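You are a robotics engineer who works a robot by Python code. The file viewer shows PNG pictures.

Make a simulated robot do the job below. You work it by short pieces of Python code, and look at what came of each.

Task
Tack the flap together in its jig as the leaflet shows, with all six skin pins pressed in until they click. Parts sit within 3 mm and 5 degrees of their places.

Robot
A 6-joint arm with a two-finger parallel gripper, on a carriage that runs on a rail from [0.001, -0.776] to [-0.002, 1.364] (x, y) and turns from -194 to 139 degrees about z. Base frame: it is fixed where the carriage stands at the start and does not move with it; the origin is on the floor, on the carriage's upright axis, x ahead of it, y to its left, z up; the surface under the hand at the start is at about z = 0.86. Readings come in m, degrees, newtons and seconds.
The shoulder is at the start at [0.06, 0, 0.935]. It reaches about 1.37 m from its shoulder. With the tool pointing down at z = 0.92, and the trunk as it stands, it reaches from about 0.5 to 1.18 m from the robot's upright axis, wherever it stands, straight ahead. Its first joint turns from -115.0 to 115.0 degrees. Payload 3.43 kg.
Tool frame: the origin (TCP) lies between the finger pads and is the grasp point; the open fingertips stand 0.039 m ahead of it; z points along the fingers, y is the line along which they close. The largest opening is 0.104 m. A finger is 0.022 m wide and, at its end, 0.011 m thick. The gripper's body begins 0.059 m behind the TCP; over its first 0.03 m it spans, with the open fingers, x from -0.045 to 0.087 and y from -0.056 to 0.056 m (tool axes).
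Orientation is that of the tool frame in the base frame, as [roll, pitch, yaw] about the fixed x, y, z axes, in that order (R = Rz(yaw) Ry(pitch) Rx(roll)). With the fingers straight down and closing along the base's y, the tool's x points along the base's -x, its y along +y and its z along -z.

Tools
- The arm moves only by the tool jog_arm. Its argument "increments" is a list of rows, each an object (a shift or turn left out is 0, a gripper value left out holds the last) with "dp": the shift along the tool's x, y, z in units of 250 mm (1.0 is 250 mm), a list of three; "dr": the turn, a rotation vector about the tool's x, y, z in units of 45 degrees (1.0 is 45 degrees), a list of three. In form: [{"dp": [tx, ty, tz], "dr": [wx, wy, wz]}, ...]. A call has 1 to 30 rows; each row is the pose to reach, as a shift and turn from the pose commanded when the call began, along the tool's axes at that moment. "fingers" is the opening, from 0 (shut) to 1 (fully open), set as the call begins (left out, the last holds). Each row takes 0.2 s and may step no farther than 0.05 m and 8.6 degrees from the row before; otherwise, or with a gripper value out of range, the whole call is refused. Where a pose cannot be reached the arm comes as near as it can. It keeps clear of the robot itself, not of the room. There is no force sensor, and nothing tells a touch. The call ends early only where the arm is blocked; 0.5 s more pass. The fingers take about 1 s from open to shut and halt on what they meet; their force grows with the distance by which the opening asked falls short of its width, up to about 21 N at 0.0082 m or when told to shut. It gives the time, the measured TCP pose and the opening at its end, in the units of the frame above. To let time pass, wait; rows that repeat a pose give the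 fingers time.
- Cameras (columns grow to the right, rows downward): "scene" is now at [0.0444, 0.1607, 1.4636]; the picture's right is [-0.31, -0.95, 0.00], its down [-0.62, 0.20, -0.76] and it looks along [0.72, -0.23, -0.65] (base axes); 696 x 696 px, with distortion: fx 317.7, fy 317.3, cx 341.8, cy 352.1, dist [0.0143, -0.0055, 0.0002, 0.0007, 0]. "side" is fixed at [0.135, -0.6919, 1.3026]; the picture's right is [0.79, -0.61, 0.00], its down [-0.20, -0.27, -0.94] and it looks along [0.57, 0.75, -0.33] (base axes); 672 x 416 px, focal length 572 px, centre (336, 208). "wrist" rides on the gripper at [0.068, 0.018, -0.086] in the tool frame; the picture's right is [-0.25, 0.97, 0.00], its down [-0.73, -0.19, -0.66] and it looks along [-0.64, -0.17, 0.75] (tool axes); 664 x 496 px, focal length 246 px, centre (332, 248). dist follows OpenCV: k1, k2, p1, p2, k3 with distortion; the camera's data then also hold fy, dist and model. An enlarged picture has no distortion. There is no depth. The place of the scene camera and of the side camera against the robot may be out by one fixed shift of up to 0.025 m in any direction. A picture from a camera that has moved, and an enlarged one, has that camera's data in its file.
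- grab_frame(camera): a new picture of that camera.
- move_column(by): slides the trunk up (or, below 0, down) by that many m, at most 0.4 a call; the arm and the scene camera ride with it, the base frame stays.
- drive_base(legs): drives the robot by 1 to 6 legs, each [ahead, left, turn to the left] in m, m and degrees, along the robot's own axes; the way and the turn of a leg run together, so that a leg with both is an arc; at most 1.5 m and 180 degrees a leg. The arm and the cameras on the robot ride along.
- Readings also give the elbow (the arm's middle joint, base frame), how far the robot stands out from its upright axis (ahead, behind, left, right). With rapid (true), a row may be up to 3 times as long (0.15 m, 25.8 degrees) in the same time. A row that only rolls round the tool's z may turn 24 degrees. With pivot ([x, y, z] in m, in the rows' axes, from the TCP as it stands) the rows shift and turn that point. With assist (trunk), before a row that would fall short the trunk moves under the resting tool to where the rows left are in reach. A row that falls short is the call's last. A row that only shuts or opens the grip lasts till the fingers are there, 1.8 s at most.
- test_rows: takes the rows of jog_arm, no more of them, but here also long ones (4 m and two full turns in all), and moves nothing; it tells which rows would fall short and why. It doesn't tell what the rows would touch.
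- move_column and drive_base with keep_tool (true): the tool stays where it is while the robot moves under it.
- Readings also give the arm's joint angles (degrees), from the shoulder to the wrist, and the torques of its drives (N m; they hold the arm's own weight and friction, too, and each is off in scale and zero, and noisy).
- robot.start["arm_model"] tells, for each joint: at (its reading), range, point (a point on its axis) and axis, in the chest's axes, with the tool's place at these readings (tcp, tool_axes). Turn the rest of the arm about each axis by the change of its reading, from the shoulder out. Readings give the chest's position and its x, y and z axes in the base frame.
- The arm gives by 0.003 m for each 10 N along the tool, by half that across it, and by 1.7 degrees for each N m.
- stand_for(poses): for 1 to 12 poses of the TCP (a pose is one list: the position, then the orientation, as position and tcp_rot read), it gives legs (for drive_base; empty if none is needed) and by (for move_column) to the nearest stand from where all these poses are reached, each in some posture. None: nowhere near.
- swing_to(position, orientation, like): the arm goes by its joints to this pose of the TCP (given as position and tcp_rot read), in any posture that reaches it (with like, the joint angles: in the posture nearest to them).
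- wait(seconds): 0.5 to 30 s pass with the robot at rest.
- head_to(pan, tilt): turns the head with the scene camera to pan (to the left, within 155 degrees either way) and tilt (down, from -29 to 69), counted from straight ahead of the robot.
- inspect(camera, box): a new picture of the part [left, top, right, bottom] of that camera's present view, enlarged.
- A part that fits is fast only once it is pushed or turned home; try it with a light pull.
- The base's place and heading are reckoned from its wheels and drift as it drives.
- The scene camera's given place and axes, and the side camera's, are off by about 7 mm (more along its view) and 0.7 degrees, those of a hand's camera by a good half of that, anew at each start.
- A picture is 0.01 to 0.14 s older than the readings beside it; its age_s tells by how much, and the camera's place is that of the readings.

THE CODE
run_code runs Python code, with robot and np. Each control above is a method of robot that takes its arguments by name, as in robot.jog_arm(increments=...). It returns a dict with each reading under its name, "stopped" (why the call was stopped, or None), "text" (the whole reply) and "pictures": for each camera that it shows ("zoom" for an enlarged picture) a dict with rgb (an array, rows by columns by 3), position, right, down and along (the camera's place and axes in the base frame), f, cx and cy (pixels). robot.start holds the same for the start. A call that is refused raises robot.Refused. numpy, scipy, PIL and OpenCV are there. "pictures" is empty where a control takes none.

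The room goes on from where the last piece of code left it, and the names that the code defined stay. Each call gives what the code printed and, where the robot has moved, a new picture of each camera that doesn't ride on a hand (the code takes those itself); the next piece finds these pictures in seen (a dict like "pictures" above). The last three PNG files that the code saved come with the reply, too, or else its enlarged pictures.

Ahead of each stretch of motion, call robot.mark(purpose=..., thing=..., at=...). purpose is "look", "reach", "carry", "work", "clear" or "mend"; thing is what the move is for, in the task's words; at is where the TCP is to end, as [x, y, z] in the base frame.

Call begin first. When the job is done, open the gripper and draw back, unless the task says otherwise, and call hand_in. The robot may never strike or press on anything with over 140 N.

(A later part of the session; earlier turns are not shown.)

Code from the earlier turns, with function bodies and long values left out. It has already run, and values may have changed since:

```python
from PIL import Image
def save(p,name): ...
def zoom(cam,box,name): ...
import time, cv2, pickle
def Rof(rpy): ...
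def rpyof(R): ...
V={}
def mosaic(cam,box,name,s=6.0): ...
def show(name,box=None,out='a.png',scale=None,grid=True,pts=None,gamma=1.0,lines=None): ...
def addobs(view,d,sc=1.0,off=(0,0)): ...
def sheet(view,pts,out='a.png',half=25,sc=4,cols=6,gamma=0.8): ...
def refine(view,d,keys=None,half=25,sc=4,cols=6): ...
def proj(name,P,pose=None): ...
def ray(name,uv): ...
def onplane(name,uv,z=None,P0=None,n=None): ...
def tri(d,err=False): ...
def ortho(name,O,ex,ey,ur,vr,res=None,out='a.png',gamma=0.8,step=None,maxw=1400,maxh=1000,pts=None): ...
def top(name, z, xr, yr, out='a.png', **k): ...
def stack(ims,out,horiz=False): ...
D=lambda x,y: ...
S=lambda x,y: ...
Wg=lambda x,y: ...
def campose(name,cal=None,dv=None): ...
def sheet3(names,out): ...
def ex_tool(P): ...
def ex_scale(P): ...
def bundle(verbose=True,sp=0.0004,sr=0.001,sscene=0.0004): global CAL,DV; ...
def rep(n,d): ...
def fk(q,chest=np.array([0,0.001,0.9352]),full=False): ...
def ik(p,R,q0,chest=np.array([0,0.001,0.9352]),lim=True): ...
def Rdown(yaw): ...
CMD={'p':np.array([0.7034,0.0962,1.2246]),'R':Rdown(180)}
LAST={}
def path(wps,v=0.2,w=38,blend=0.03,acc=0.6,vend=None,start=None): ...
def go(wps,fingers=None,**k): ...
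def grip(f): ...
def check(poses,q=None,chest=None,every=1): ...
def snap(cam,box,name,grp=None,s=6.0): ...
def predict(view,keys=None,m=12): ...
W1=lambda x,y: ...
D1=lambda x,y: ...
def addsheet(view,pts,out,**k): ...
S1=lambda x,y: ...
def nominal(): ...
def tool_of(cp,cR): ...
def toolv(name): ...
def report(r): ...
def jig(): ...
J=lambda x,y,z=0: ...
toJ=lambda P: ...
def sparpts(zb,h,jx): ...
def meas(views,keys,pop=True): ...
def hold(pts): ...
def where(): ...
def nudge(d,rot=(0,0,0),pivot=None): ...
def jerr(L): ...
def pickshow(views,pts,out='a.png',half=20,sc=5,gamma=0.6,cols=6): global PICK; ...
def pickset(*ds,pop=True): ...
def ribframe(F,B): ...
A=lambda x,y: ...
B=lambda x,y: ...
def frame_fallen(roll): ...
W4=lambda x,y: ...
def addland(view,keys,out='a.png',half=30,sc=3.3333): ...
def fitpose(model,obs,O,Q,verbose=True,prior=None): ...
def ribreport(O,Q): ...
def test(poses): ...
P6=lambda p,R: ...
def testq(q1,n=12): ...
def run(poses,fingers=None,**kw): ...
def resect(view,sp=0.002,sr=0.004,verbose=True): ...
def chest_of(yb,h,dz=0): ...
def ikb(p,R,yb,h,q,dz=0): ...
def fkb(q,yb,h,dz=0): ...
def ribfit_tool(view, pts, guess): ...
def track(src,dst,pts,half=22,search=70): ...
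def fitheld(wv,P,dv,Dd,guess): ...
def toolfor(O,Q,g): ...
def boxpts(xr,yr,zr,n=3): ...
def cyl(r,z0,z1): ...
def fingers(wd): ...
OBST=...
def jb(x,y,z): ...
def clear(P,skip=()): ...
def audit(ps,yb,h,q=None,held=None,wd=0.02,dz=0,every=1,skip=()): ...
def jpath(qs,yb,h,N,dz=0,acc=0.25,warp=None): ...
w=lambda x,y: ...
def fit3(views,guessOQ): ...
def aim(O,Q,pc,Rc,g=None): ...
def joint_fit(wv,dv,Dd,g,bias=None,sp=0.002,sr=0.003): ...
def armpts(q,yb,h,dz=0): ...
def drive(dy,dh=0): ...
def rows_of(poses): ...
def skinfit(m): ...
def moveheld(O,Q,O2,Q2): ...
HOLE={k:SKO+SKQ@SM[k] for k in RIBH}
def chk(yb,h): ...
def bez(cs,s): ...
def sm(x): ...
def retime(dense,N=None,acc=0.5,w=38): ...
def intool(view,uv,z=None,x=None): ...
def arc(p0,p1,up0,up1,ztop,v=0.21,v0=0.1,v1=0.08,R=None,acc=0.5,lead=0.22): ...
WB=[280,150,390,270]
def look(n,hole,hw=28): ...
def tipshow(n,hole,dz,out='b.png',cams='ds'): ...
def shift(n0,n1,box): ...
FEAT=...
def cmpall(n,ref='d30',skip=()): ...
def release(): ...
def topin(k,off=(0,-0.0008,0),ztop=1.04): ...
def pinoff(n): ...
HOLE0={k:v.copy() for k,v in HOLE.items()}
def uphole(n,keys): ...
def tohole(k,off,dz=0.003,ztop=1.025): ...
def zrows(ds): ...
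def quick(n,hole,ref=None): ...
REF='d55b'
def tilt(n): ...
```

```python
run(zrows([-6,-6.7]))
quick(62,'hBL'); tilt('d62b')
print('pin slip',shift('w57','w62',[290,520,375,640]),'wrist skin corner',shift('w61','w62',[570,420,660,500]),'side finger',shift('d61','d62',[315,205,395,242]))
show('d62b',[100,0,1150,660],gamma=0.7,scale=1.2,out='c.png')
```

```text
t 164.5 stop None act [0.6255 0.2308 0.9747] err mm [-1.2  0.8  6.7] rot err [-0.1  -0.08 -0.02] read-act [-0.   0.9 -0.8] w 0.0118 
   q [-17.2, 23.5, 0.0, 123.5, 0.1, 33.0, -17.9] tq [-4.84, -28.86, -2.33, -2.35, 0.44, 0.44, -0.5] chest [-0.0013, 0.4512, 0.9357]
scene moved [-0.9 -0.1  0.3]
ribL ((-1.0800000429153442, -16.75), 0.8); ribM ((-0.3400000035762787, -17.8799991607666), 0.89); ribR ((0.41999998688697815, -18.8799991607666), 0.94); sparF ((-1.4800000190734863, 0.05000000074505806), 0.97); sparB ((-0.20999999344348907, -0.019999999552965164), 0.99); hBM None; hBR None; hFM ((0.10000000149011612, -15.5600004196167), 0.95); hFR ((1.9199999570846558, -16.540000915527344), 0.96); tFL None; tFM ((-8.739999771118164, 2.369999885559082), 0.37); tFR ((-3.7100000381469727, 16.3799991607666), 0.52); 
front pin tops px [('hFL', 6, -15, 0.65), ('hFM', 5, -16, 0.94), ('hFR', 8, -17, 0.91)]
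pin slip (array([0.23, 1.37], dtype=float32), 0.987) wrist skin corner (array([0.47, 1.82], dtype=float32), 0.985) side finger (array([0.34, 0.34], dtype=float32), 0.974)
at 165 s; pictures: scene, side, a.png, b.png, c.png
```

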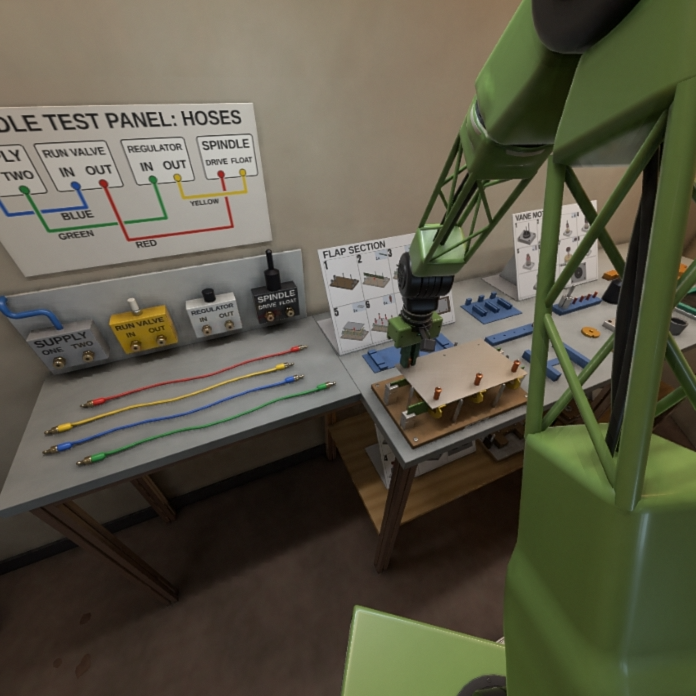

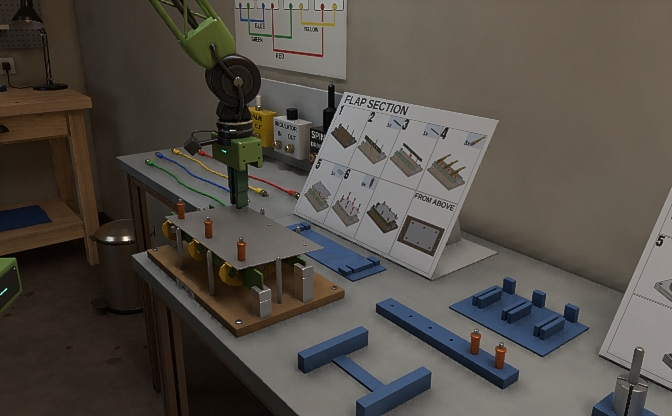

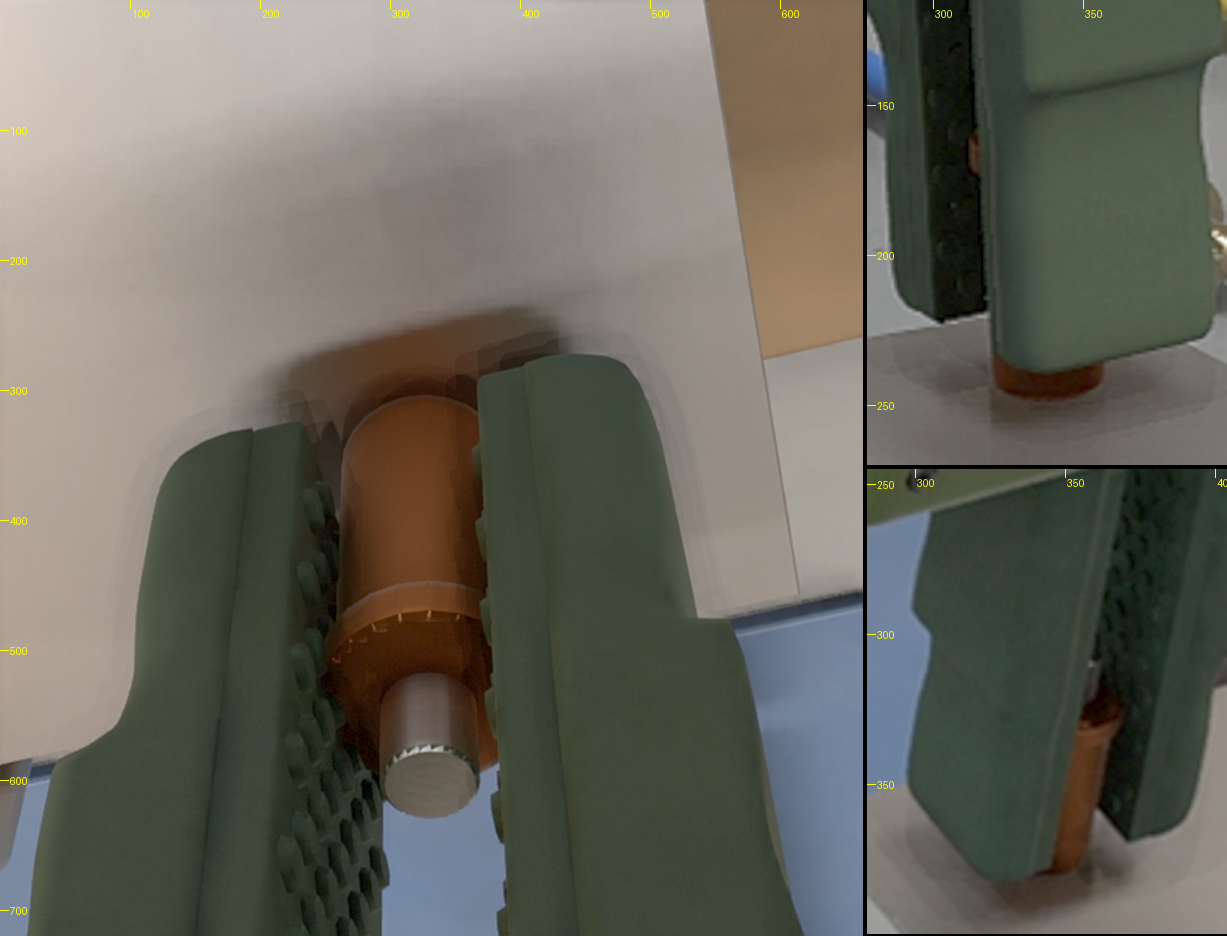

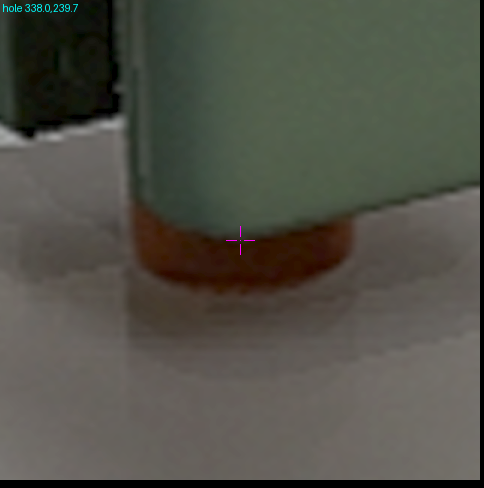

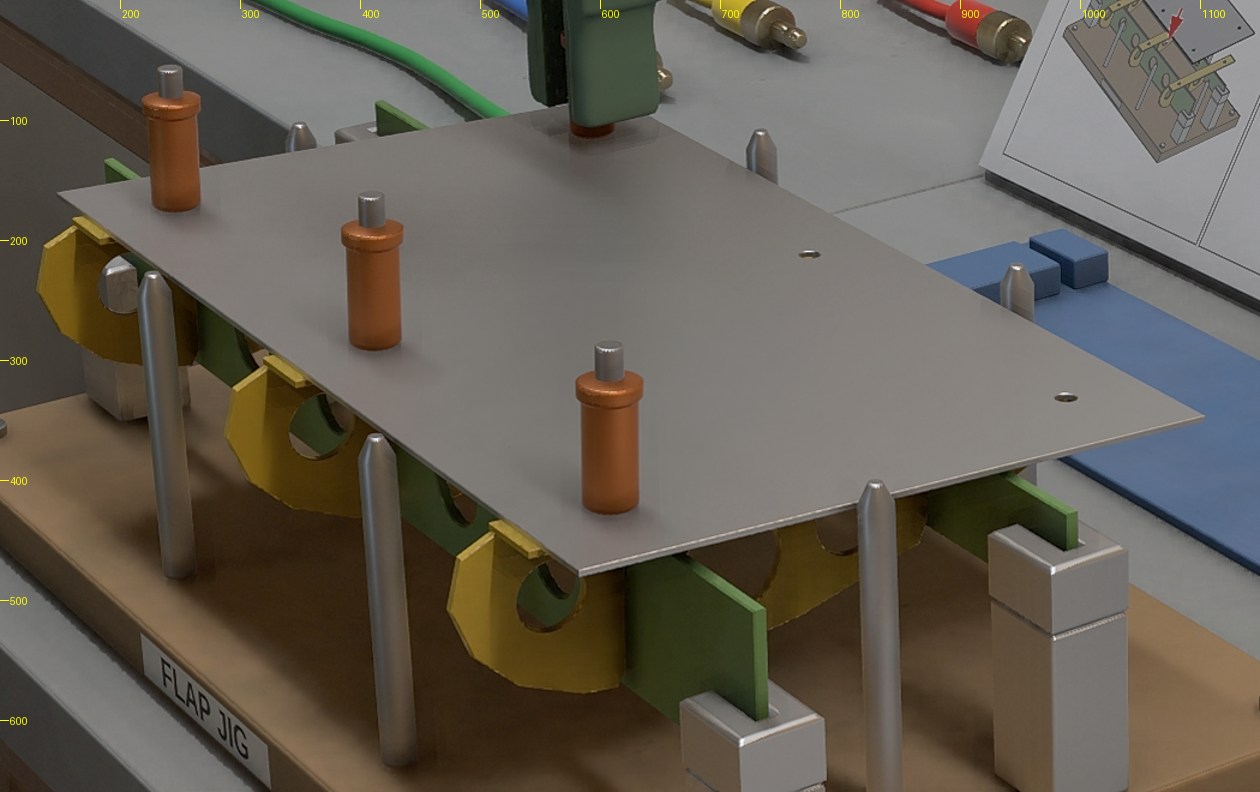

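```python
run(zrows([-4,-1,0.8,1.6]))
quick(63,'hBL'); tilt('d63b')
print('pin slip',shift('w57','w63',[290,520,375,640]),'wrist skin corner',shift('w62','w63',[570,420,660,500]),'side finger',shift('d62','d63',[315,205,395,242]))
show('d63b',[100,0,1150,660],gamma=0.7,scale=1.2,out='c.png')
```

```text
t 165.4 stop None act [0.6254 0.2318 0.9775] err mm [-1.3  1.7  1.2] rot err [ 0.01 -0.09 -0.02] read-act [ 0.6  0.5 -1.8] w 0.0118 
   q [-17.2, 23.3, 0.0, 123.4, 0.2, 33.2, -18.0] tq [-3.42, -41.26, -3.29, -8.55, -0.07, -1.23, -0.43] chest [-0.0008, 0.4512, 0.9353]
scene moved [-0.2 -0.1 -0.1]
ribL ((0.6700000166893005, 0.10999999940395355), 0.97); ribM ((0.2199999988079071, 0.18000000715255737), 0.98); ribR ((1.5800000429153442, 0.10000000149011612), 0.98); sparF ((-0.09000000357627869, 0.1899999976158142), 0.99); sparB ((-0.5600000023841858, -0.07000000029802322), 0.99); hBM ((-0.5, -0.5099999904632568), 0.97); hBR ((-0.029999999329447746, -0.4699999988079071), 0.86); hFM ((-0.800000011920929, -0.38999998569488525), 0.96); hFR ((0.4699999988079071, 0.14000000059604645), 0.93); tFL ((0.7400000095367432, -0.18000000715255737), 0.99); tFM ((-0.30000001192092896, 0.25), 0.95); tFR ((1.190000057220459, 0.4099999964237213), 0.94); 
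front pin tops px [('hFL', 1, 0, 0.97), ('hFM', 0, 0, 0.97), ('hFR', 1, 0, 0.95)]
pin slip (array([0.44, 1.79], dtype=float32), 0.989) wrist skin corner (array([ 40.51, -15.21], dtype=float32), 0.948) side finger (array([-1.41, -4.57], dtype=float32), 0.958)
at 165 s; pictures: scene, side, a.png, b.png, c.png
```

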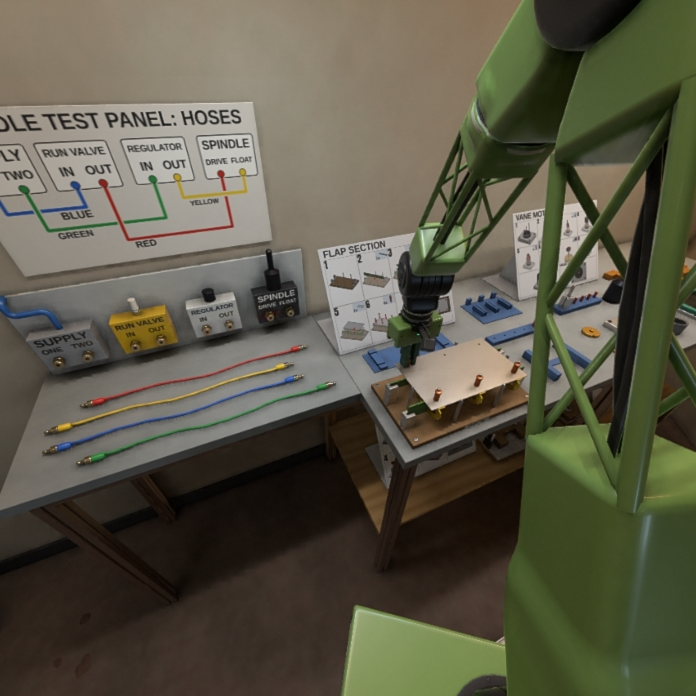

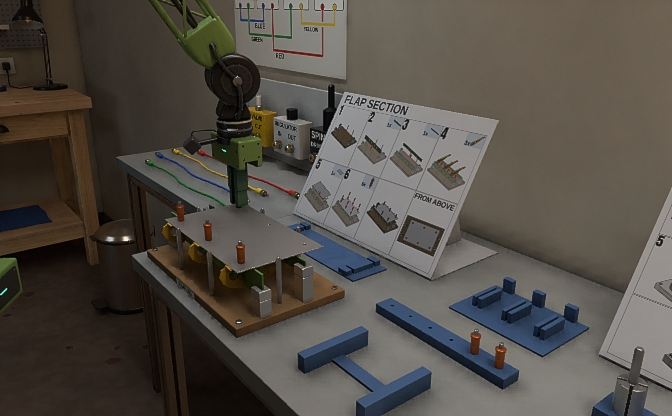

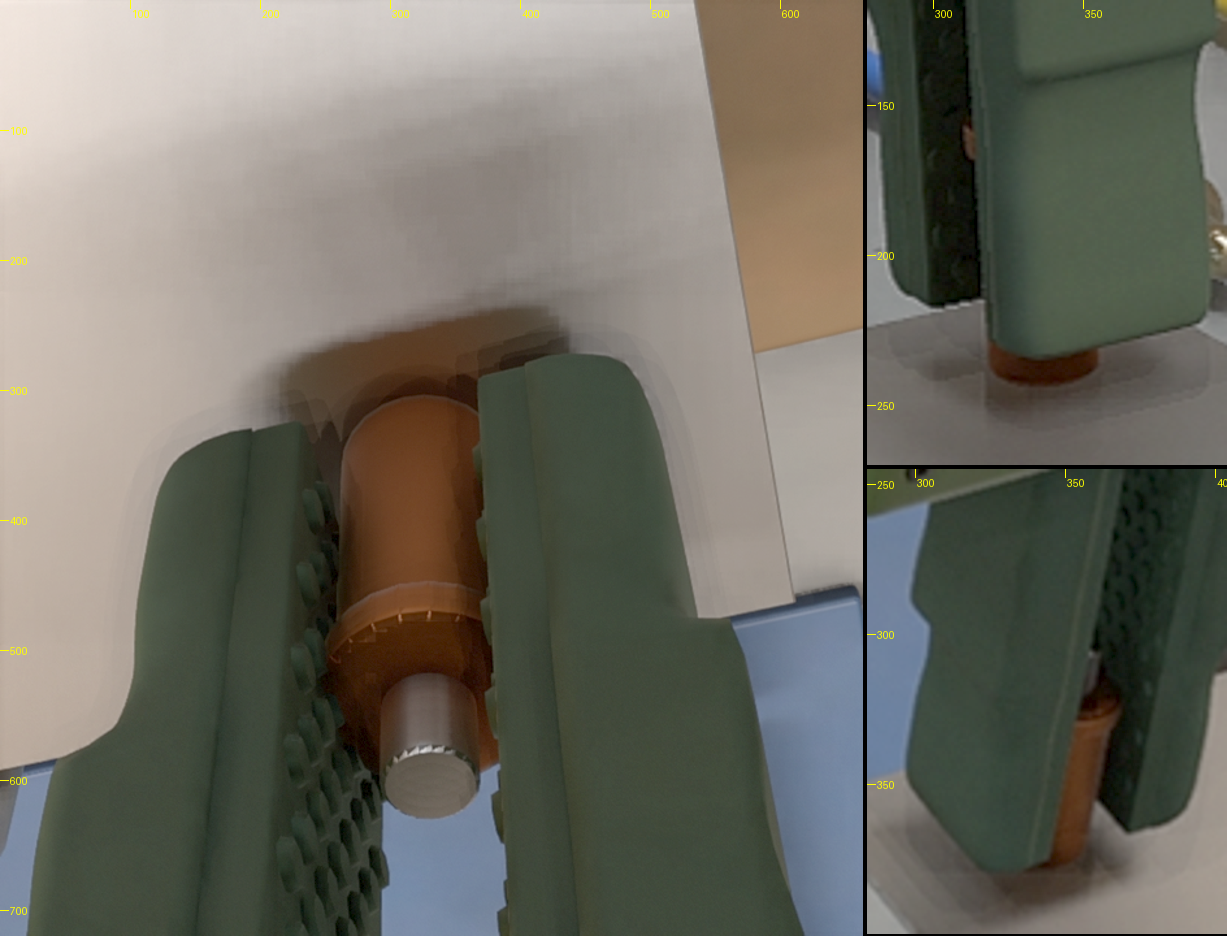

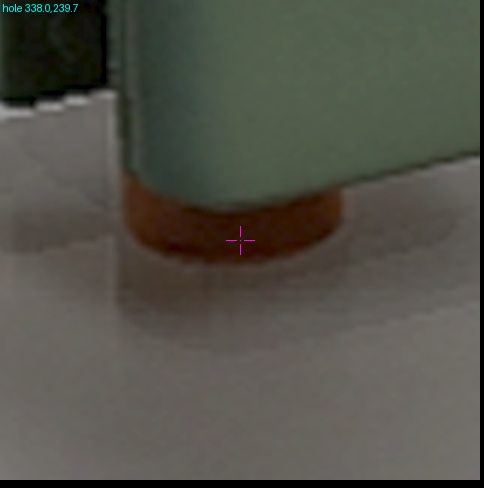

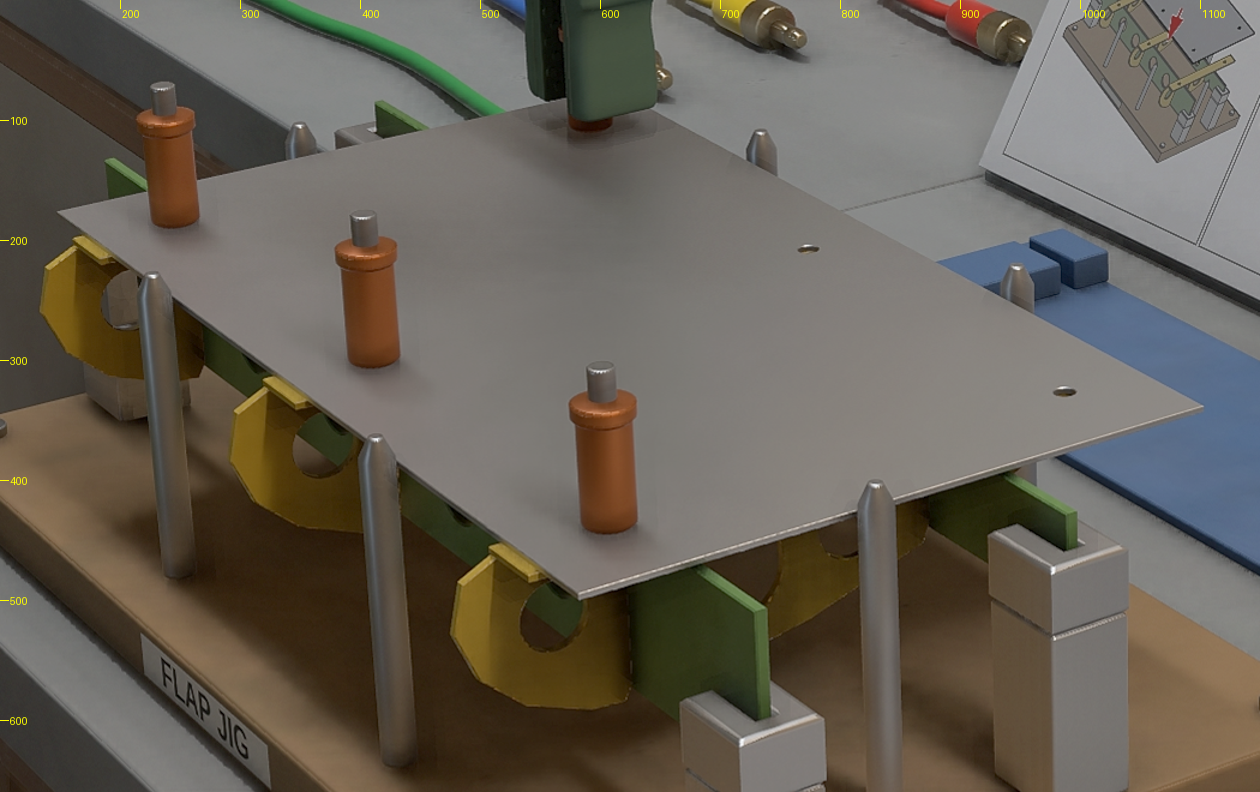

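```python
run(zrows([2.9]))
quick(64,'hBL'); tilt('d64b')
print('pin slip',shift('w63','w64',[290,520,375,640]),'side finger',shift('d63','d64',[315,200,395,238]),'skin edge',shift('d63b','d64b',[440,105,540,140]))
def cornerview(ns,box,out='c.png',sc=5):
    ims=[show(n,box,out=None,gamma=0.7,scale=sc) for n in ns]
    im=Image.new('RGB',(sum(i.width+4 for i in ims),ims[0].height)); [im.paste(i,(k*(ims[0].width+4),0)) for k,i in enumerate(ims)]; im.save(out)
cornerview(['w63','w64'],[540,400,660,520])
```

```text
t 165.9 stop None act [0.6238 0.2311 0.9787] err mm [-2.9  1.1  1.1] rot err [-0.03 -0.19  0.06] read-act [ 1.   0.6 -0.5] w 0.0118 
   q [-17.2, 23.2, 0.0, 123.4, 0.3, 33.3, -18.0] tq [-3.01, -41.1, -3.43, -9.19, -0.2, -0.5, -0.45] chest [-0.0009, 0.4512, 0.9355]
scene moved [-0.4 -0.2  0.1]
ribL ((-0.4399999976158142, 1.7799999713897705), 0.96); ribM ((-1.0, 1.9500000476837158), 0.98); ribR ((0.07999999821186066, 2.009999990463257), 0.97); sparF ((-1.649999976158142, 0.8500000238418579), 0.99); sparB ((-0.5799999833106995, -0.11999999731779099), 0.99); hBM None; hBR None; hFM ((-2.5, 0.4399999976158142), 0.82); hFR ((-1.7400000095367432, 1.4199999570846558), 0.88); tFL ((-2.2799999713897705, 0.8999999761581421), 0.98); tFM ((-3.5, 1.5), 0.91); tFR ((-2.450000047683716, 1.9299999475479126), 0.92); 
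front pin tops px [('hFL', -2, 1, 0.96), ('hFM', -3, 1, 0.95), ('hFR', -2, 2, 0.95)]
pin slip (array([-0.02, -0.01], dtype=float32), 1.0) side finger (array([-1.25, -3.79], dtype=float32), 0.956) skin edge (array([-2.48, -2.5 ], dtype=float32), 0.991)
at 166 s; pictures: scene, side, a.png, b.png, c.png
```

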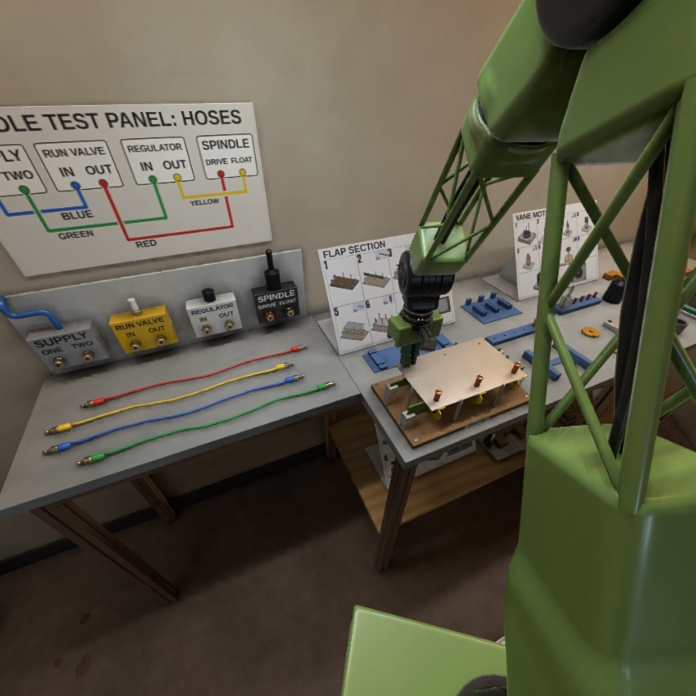

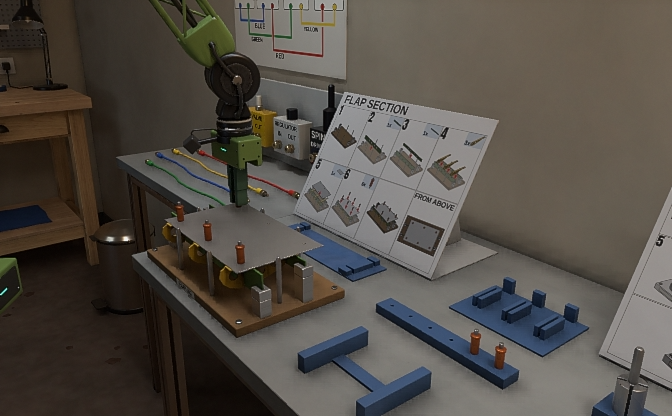

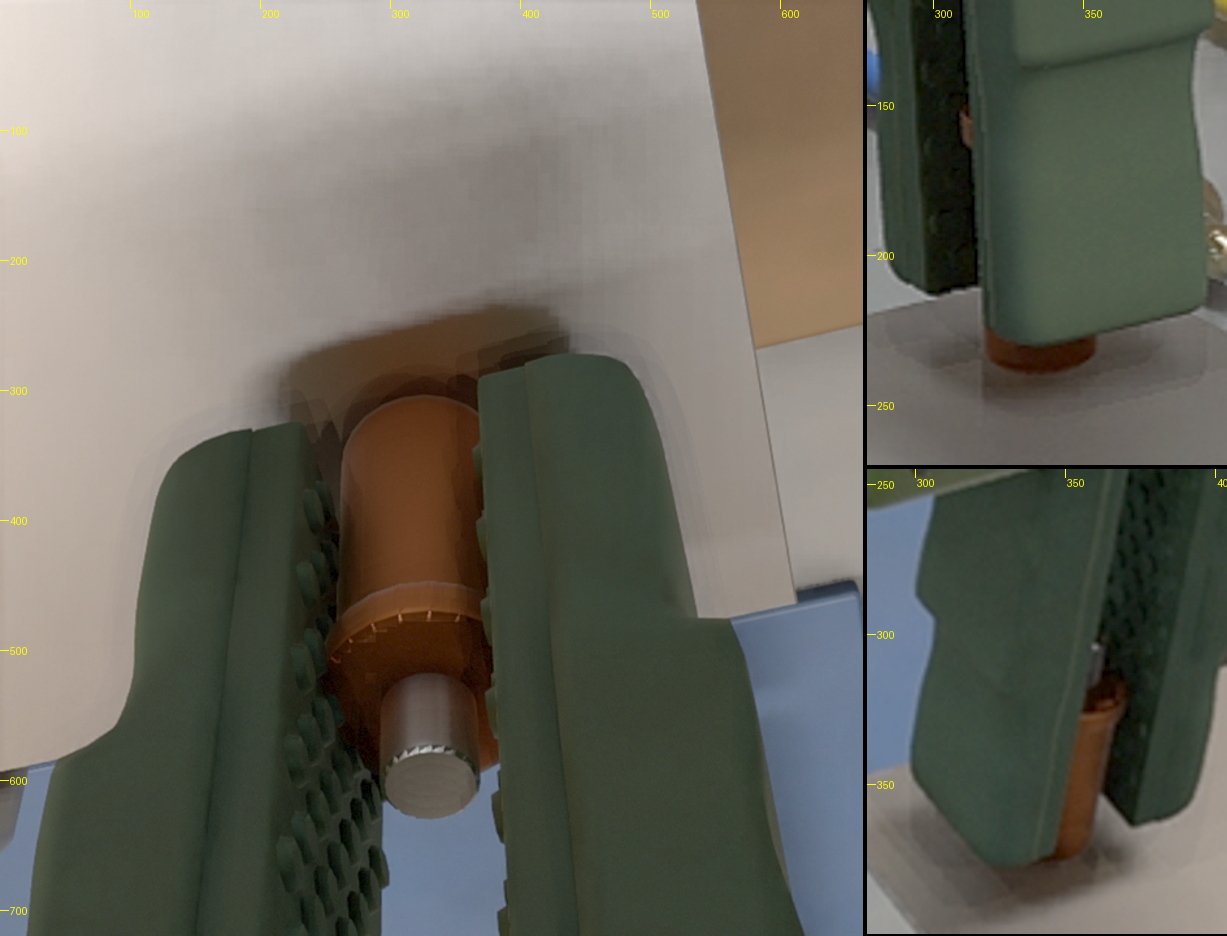

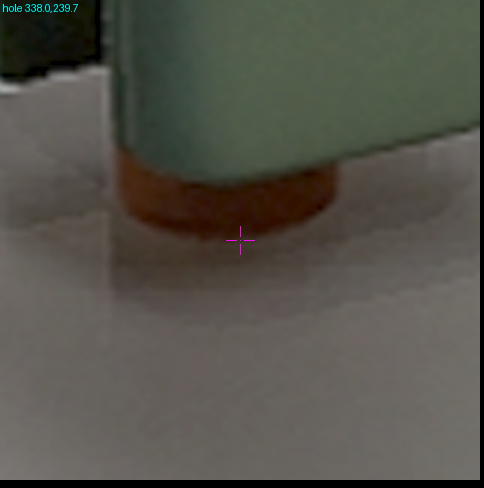

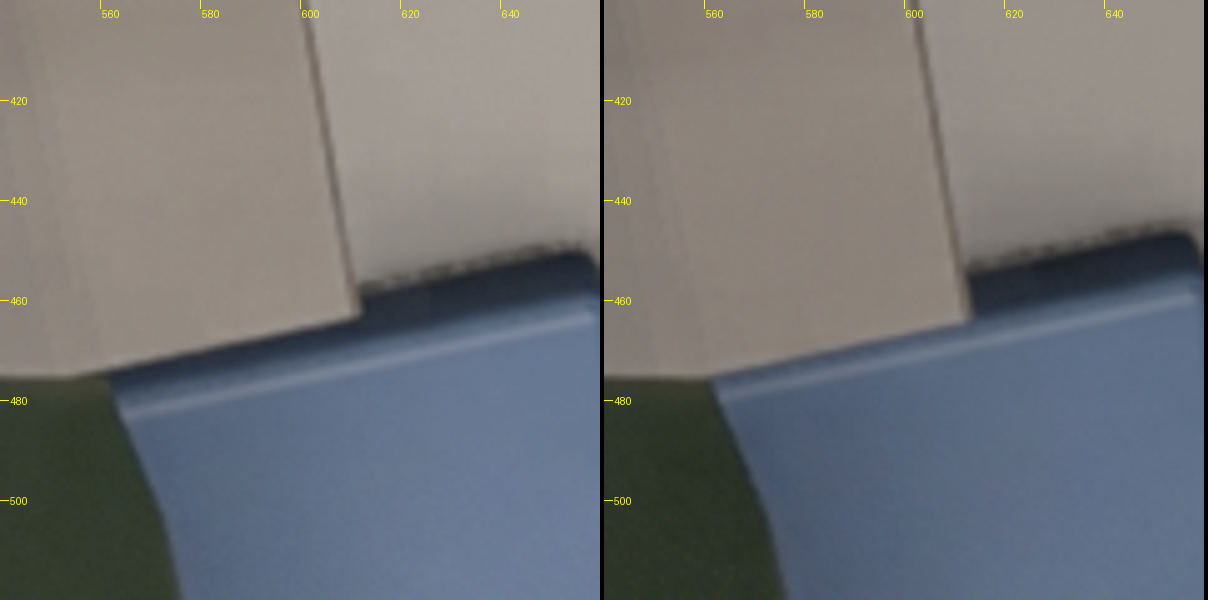

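```python
run(zrows([1.6,0.7]))
release()
OBST['pinBL']=((0.616,0.631),(0.223,0.237),(0.947,0.9835))
run(topin('pin5',off=(0,-0.0005,0),ztop=1.04))
pinoff(65)
print('vs pin2 open',shift('w41','w65',[290,520,380,630]))
snap('side',[140,180,340,300],'d65x'); snap('side',[140,190,340,300],'d65b'); cmpall('d65b',ref='d55b',skip=('hBL',))
uphole('d65b',['hBM','hBR'])
show('d65x',[100,0,1150,720],gamma=0.7,scale=1.2,out='b.png')
snap('scene',[360,290,560,455],'s65'); V['s65'].update(position=V['s31']['position'].copy(),R=V['s31']['R'].copy(),grp='s31')
tops={'t'+k:HOLE0[k]+[0.0008,0,0.036] for k in ('hFL','hFM','hFR','hBL')}; tops.update({k:HOLE[k] for k in ('hBM','hBR')})
pickshow(['d65x','s65'],tops,half=16,sc=6,out='c.png')
```

```text
t 166.4 stop None act [0.6252 0.2311 0.9765] err mm [-1.5  1.   1.1] rot err [ 0.15  0.04 -0.03] read-act [ 0.9 -0.1 -0. ] w 0.0118 
   q [-17.2, 23.4, 0.0, 123.4, 0.3, 33.3, -18.0] tq [-3.36, -42.67, -2.7, -10.29, 0.01, -0.78, -0.45] chest [-0.0008, 0.4512, 0.9355]
t 167.2 stop None act [0.6261 0.2307 0.9761] err mm [-0.7  0.6  0.7] rot err [ 0.15 -0.04  0.06] read-act [0.9 1.2 1. ] w 0.0258 
   q [-17.2, 23.4, 0.0, 123.3, 0.3, 33.3, -18.1] tq [-3.86, -40.88, -2.97, -7.4, -0.11, -0.13, -0.41] chest [-0.0008, 0.4512, 0.9355]
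t 171.9 stop None act [ 0.6914 -0.2899  0.9071] err mm [0.1 1.4 1.3] rot err [ 0.11 -0.1  -0.08] read-act [ 0.1 -0.1  0.5] w 0.0258 
   q [12.7, 49.3, 0.0, 76.1, 0.2, 54.7, -47.8] tq [-2.22, -68.23, -2.71, -12.5, -0.03, -0.04, -0.23] chest [-0.0008, 0.4512, 0.9355]
vs pin2 open (array([-12.08,  -2.16], dtype=float32), 0.986)
ribL ((0.4699999988079071, -0.07999999821186066), 0.99); ribM ((0.23000000417232513, 0.05000000074505806), 1.0); ribR ((1.4600000381469727, 0.1599999964237213), 0.99); sparF ((-0.10999999940395355, 0.20999999344348907), 0.99); sparB ((-0.3799999952316284, -0.07000000029802322), 0.99); cFR ((0.5699999928474426, -0.27000001072883606), 0.99); cBR ((0.3700000047683716, -0.2199999988079071), 0.95); hBM ((-0.10000000149011612, -0.38999998569488525), 0.85); hBR ((0.18000000715255737, -0.23999999463558197), 0.96); hFM ((0.1599999964237213, 0.03999999910593033), 1.0); hFR ((1.6299999952316284, 0.36000001430511475), 0.96); sparFL ((0.47999998927116394, 0.23000000417232513), 0.99); sparBL ((0.10000000149011612, -0.019999999552965164), 1.0); tFL ((0.9599999785423279, -0.2199999988079071), 0.99); tFM ((0.14000000059604645, 0.15000000596046448), 0.99); tFR ((1.3200000524520874, 0.2800000011920929), 0.97); 
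hBM [0.95 0.33 0.  ] 0.94
hBR [1.01 0.16 0.  ] 0.97
at 172 s; pictures: scene, side, a.png, b.png, c.png
```

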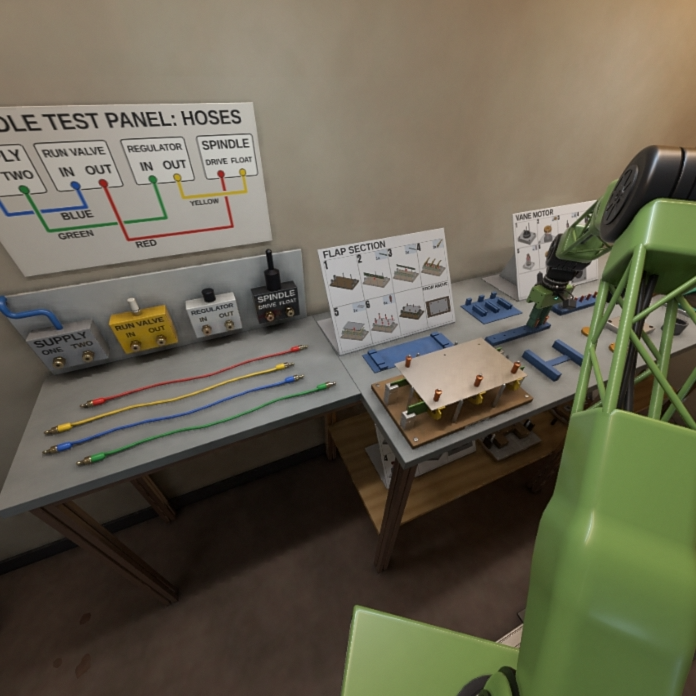

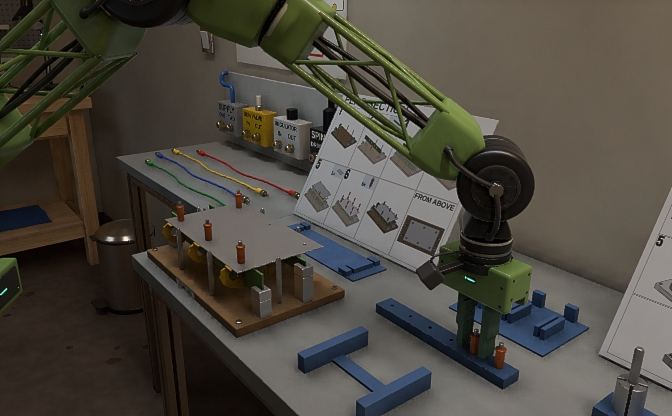

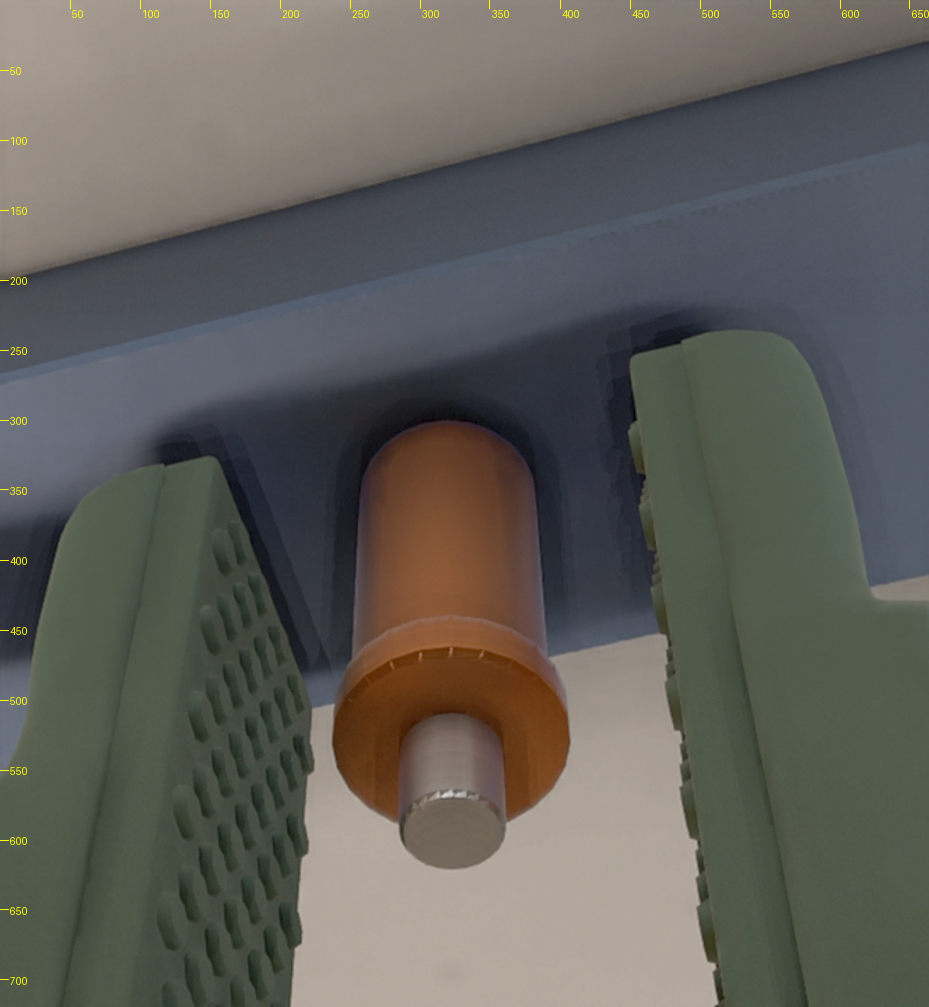

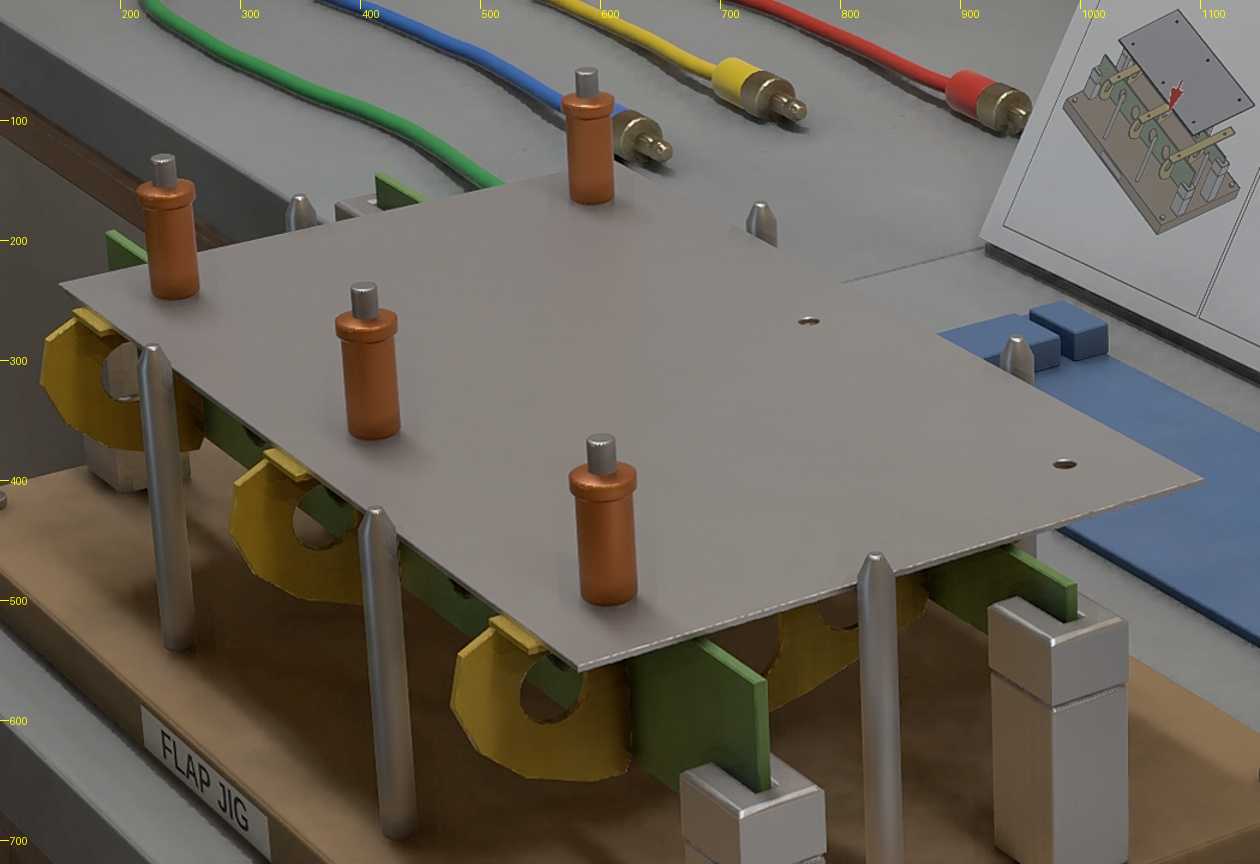

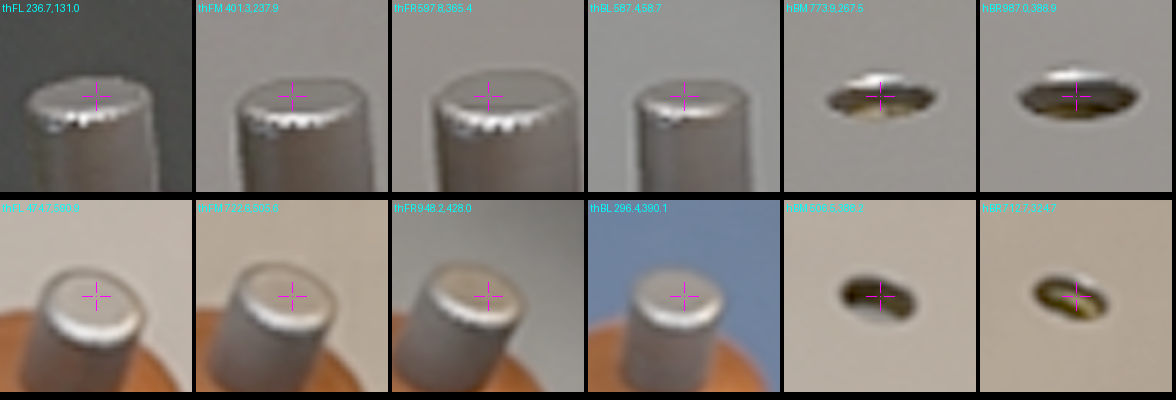

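```python
pz=nudge([0,-0.0008,0]); run([pz,pz],fingers=0.0)
snap('wrist',WB,'w66'); print('vs pin2 in hand',shift('w43','w66',[290,520,375,640]))
if abs(LAST['gripper_width']-0.012)<0.0015:
    run(tohole('hBM',[0.0018,-0.0002,0],dz=0.0025,ztop=1.02))
    look(67,'hBM'); tipshow(67,'hBM',0.003)
```

```text
t 172.6 stop None act [ 0.6898 -0.2911  0.907 ] err mm [-1.5  1.   1.2] rot err [ 0.13 -0.04 -0.04] read-act [ 0.5  0.6 -0.7] w 0.0118 
   q [12.7, 49.4, 0.0, 76.0, 0.2, 54.7, -47.8] tq [-2.76, -69.64, -3.21, -11.71, -0.25, -0.04, -0.4] chest [-0.0008, 0.4512, 0.9355]
vs pin2 in hand (array([-0.37, -2.87], dtype=float32), 0.901)
t 176.3 stop None act [0.6246 0.1219 0.9917] err mm [-1.4  1.6  0.9] rot err [ 0.1  -0.07 -0.01] read-act [ 1.9 -0.2 -0.7] w 0.0118 
   q [-7.9, 24.7, 0.0, 117.6, 0.3, 37.6, -27.3] tq [-2.74, -42.38, -2.16, -9.16, -0.1, -0.2, -0.39] chest [-0.0009, 0.4512, 0.9355]
scene moved [-0.3 -0.2  0.1]
at 176 s; pictures: scene, side, a.png, b.png
```

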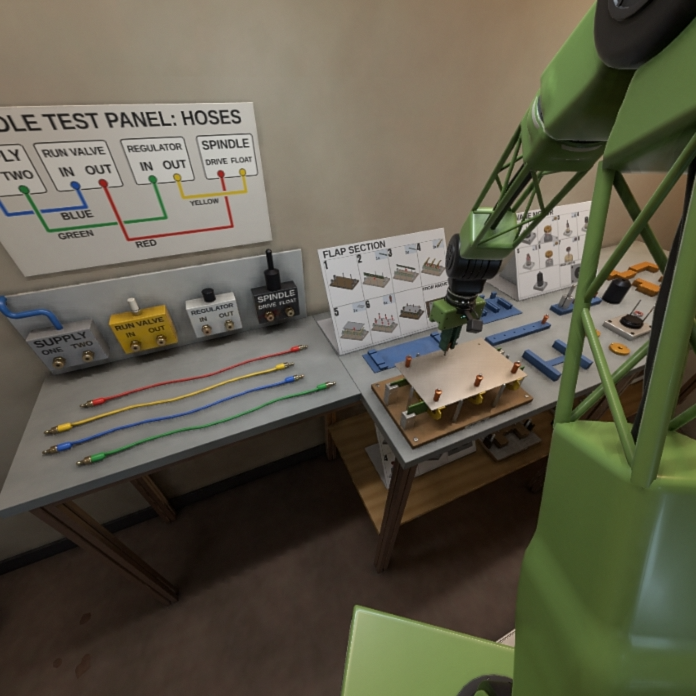

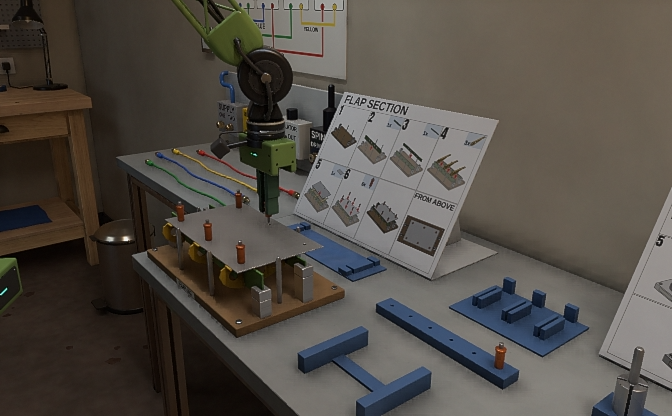

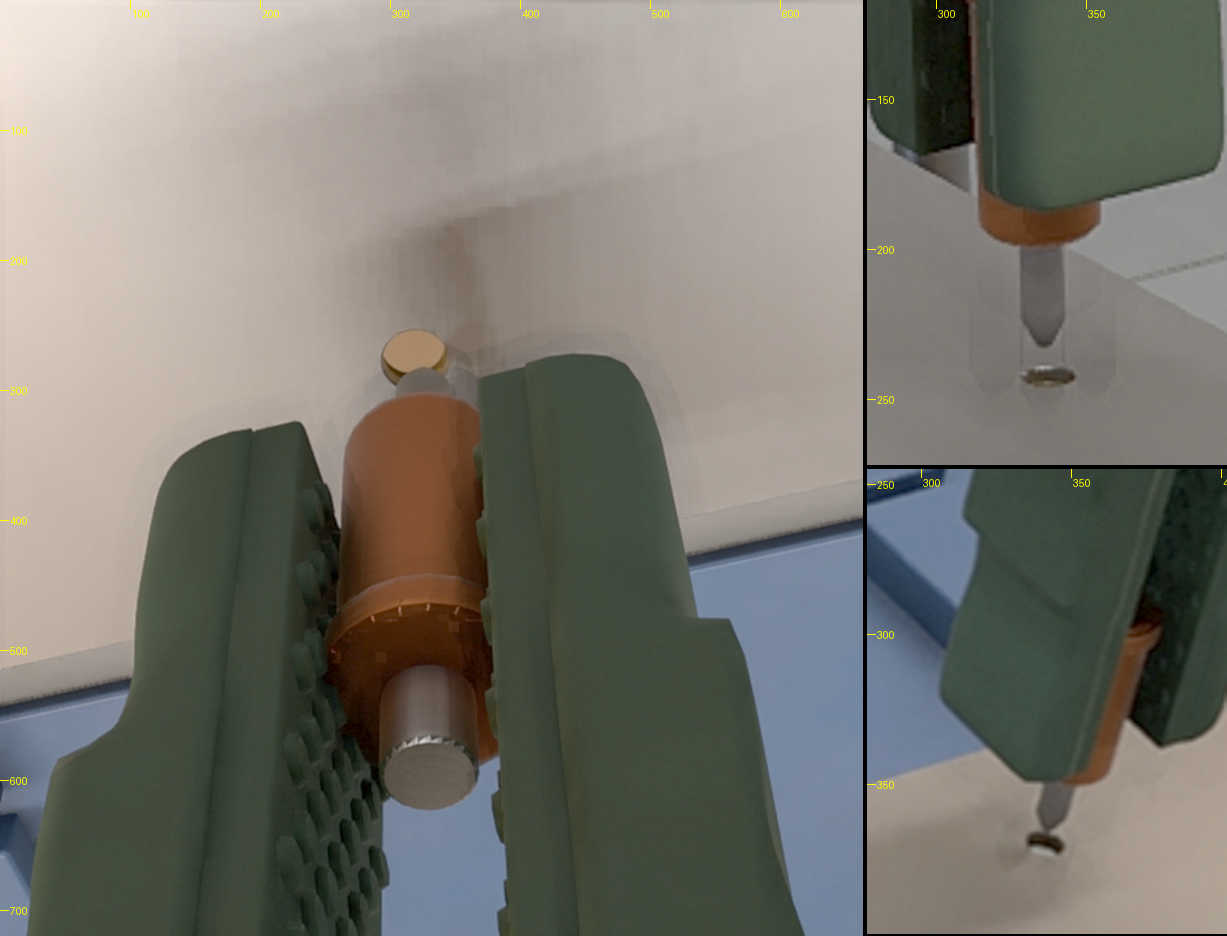

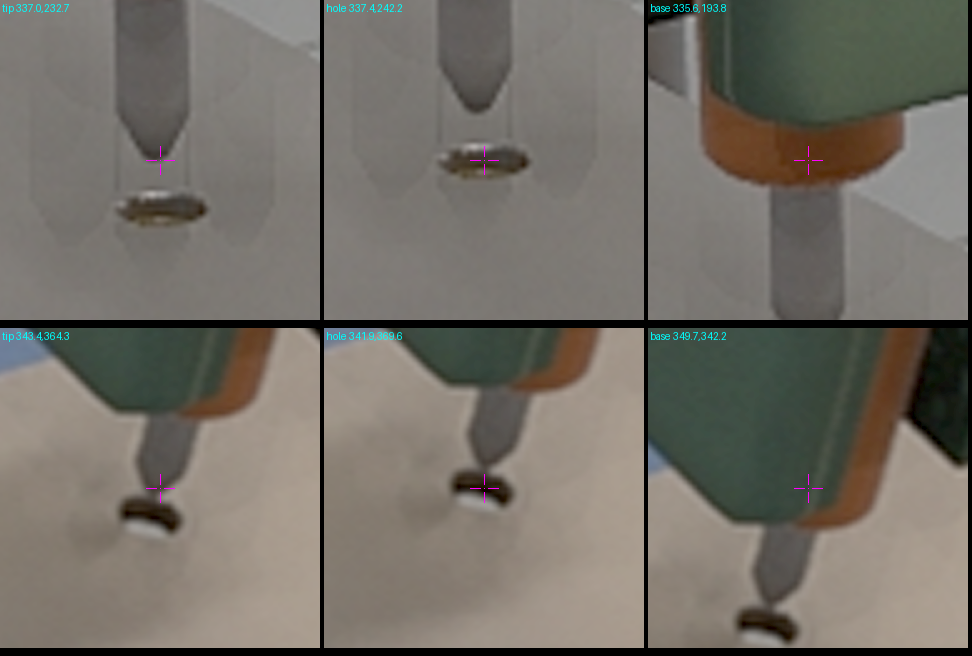

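```python
m=pickset(dict(tip=(153,156),hole=(484,160)),dict(tip=(157,489),hole=(481,490)))
e=m['tip']-m['hole']; print('tip-hole',e*1000)
assert np.abs(e[:2]).max()<0.0012
Z0=CMD['p']-e+[0,0,-0.0122]
robot.mark(purpose='work',thing='skin pin',at=[float(x) for x in Z0])
REF='d65b'
h0=(e[2]+0.0122)*1000
run(zrows([h0-1.5,10.5,6.5,3,0,-2.8,-5,-6.2]))
quick(68,'hBM'); tilt('d68b')
print('pin slip',shift('w67','w68',[290,520,375,640]))
show('d68b',[100,0,1150,660],gamma=0.7,scale=1.2,out='c.png')
```

```text
tip J [59.8491 -7.9098 71.1975] [0.02 0.02]
hole J [60.1052 -8.1607 67.8977] [0.06 0.06]
tip-hole [-0.2575  0.2495  3.2998]
t 178.1 stop None act [0.6241 0.1212 0.9756] err mm [-2.2  1.   6.5] rot err [ 0.11 -0.13 -0.08] read-act [2.9 0.7 1.1] w 0.0118 
   q [-8.0, 25.8, 0.0, 118.4, 0.2, 35.7, -27.2] tq [-2.86, -32.98, -3.37, -3.71, -0.1, -0.15, -0.23] chest [-0.0012, 0.4514, 0.9356]
scene moved [-0.8  0.1  0.3]
ribL ((-1.9199999570846558, -15.260000228881836), 0.81); ribM ((-0.5899999737739563, -16.06999969482422), 0.9); ribR ((-1.0299999713897705, -17.139999389648438), 0.94); sparF ((-1.7000000476837158, 0.1899999976158142), 0.96); sparB ((0.15000000596046448, -0.07000000029802322), 0.99); hBL ((1.5700000524520874, 3.059999942779541), 0.97); hBR None; hFM ((0.18000000715255737, -13.800000190734863), 0.98); hFR ((0.14000000059604645, -14.9399995803833), 0.97); tFL None; tFM ((4.559999942779541, -14.460000038146973), 0.93); tFR ((-10.680000305175781, 2.940000057220459), 0.28); 
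front pin tops px [('hFL', 4, -13, 0.74), ('hFM', 4, -14, 0.94), ('hFR', 5, -16, 0.94)]
pin slip (array([ 0.06, -0.08], dtype=float32), 0.997)
at 178 s; pictures: scene, side, a.png, b.png, c.png
```

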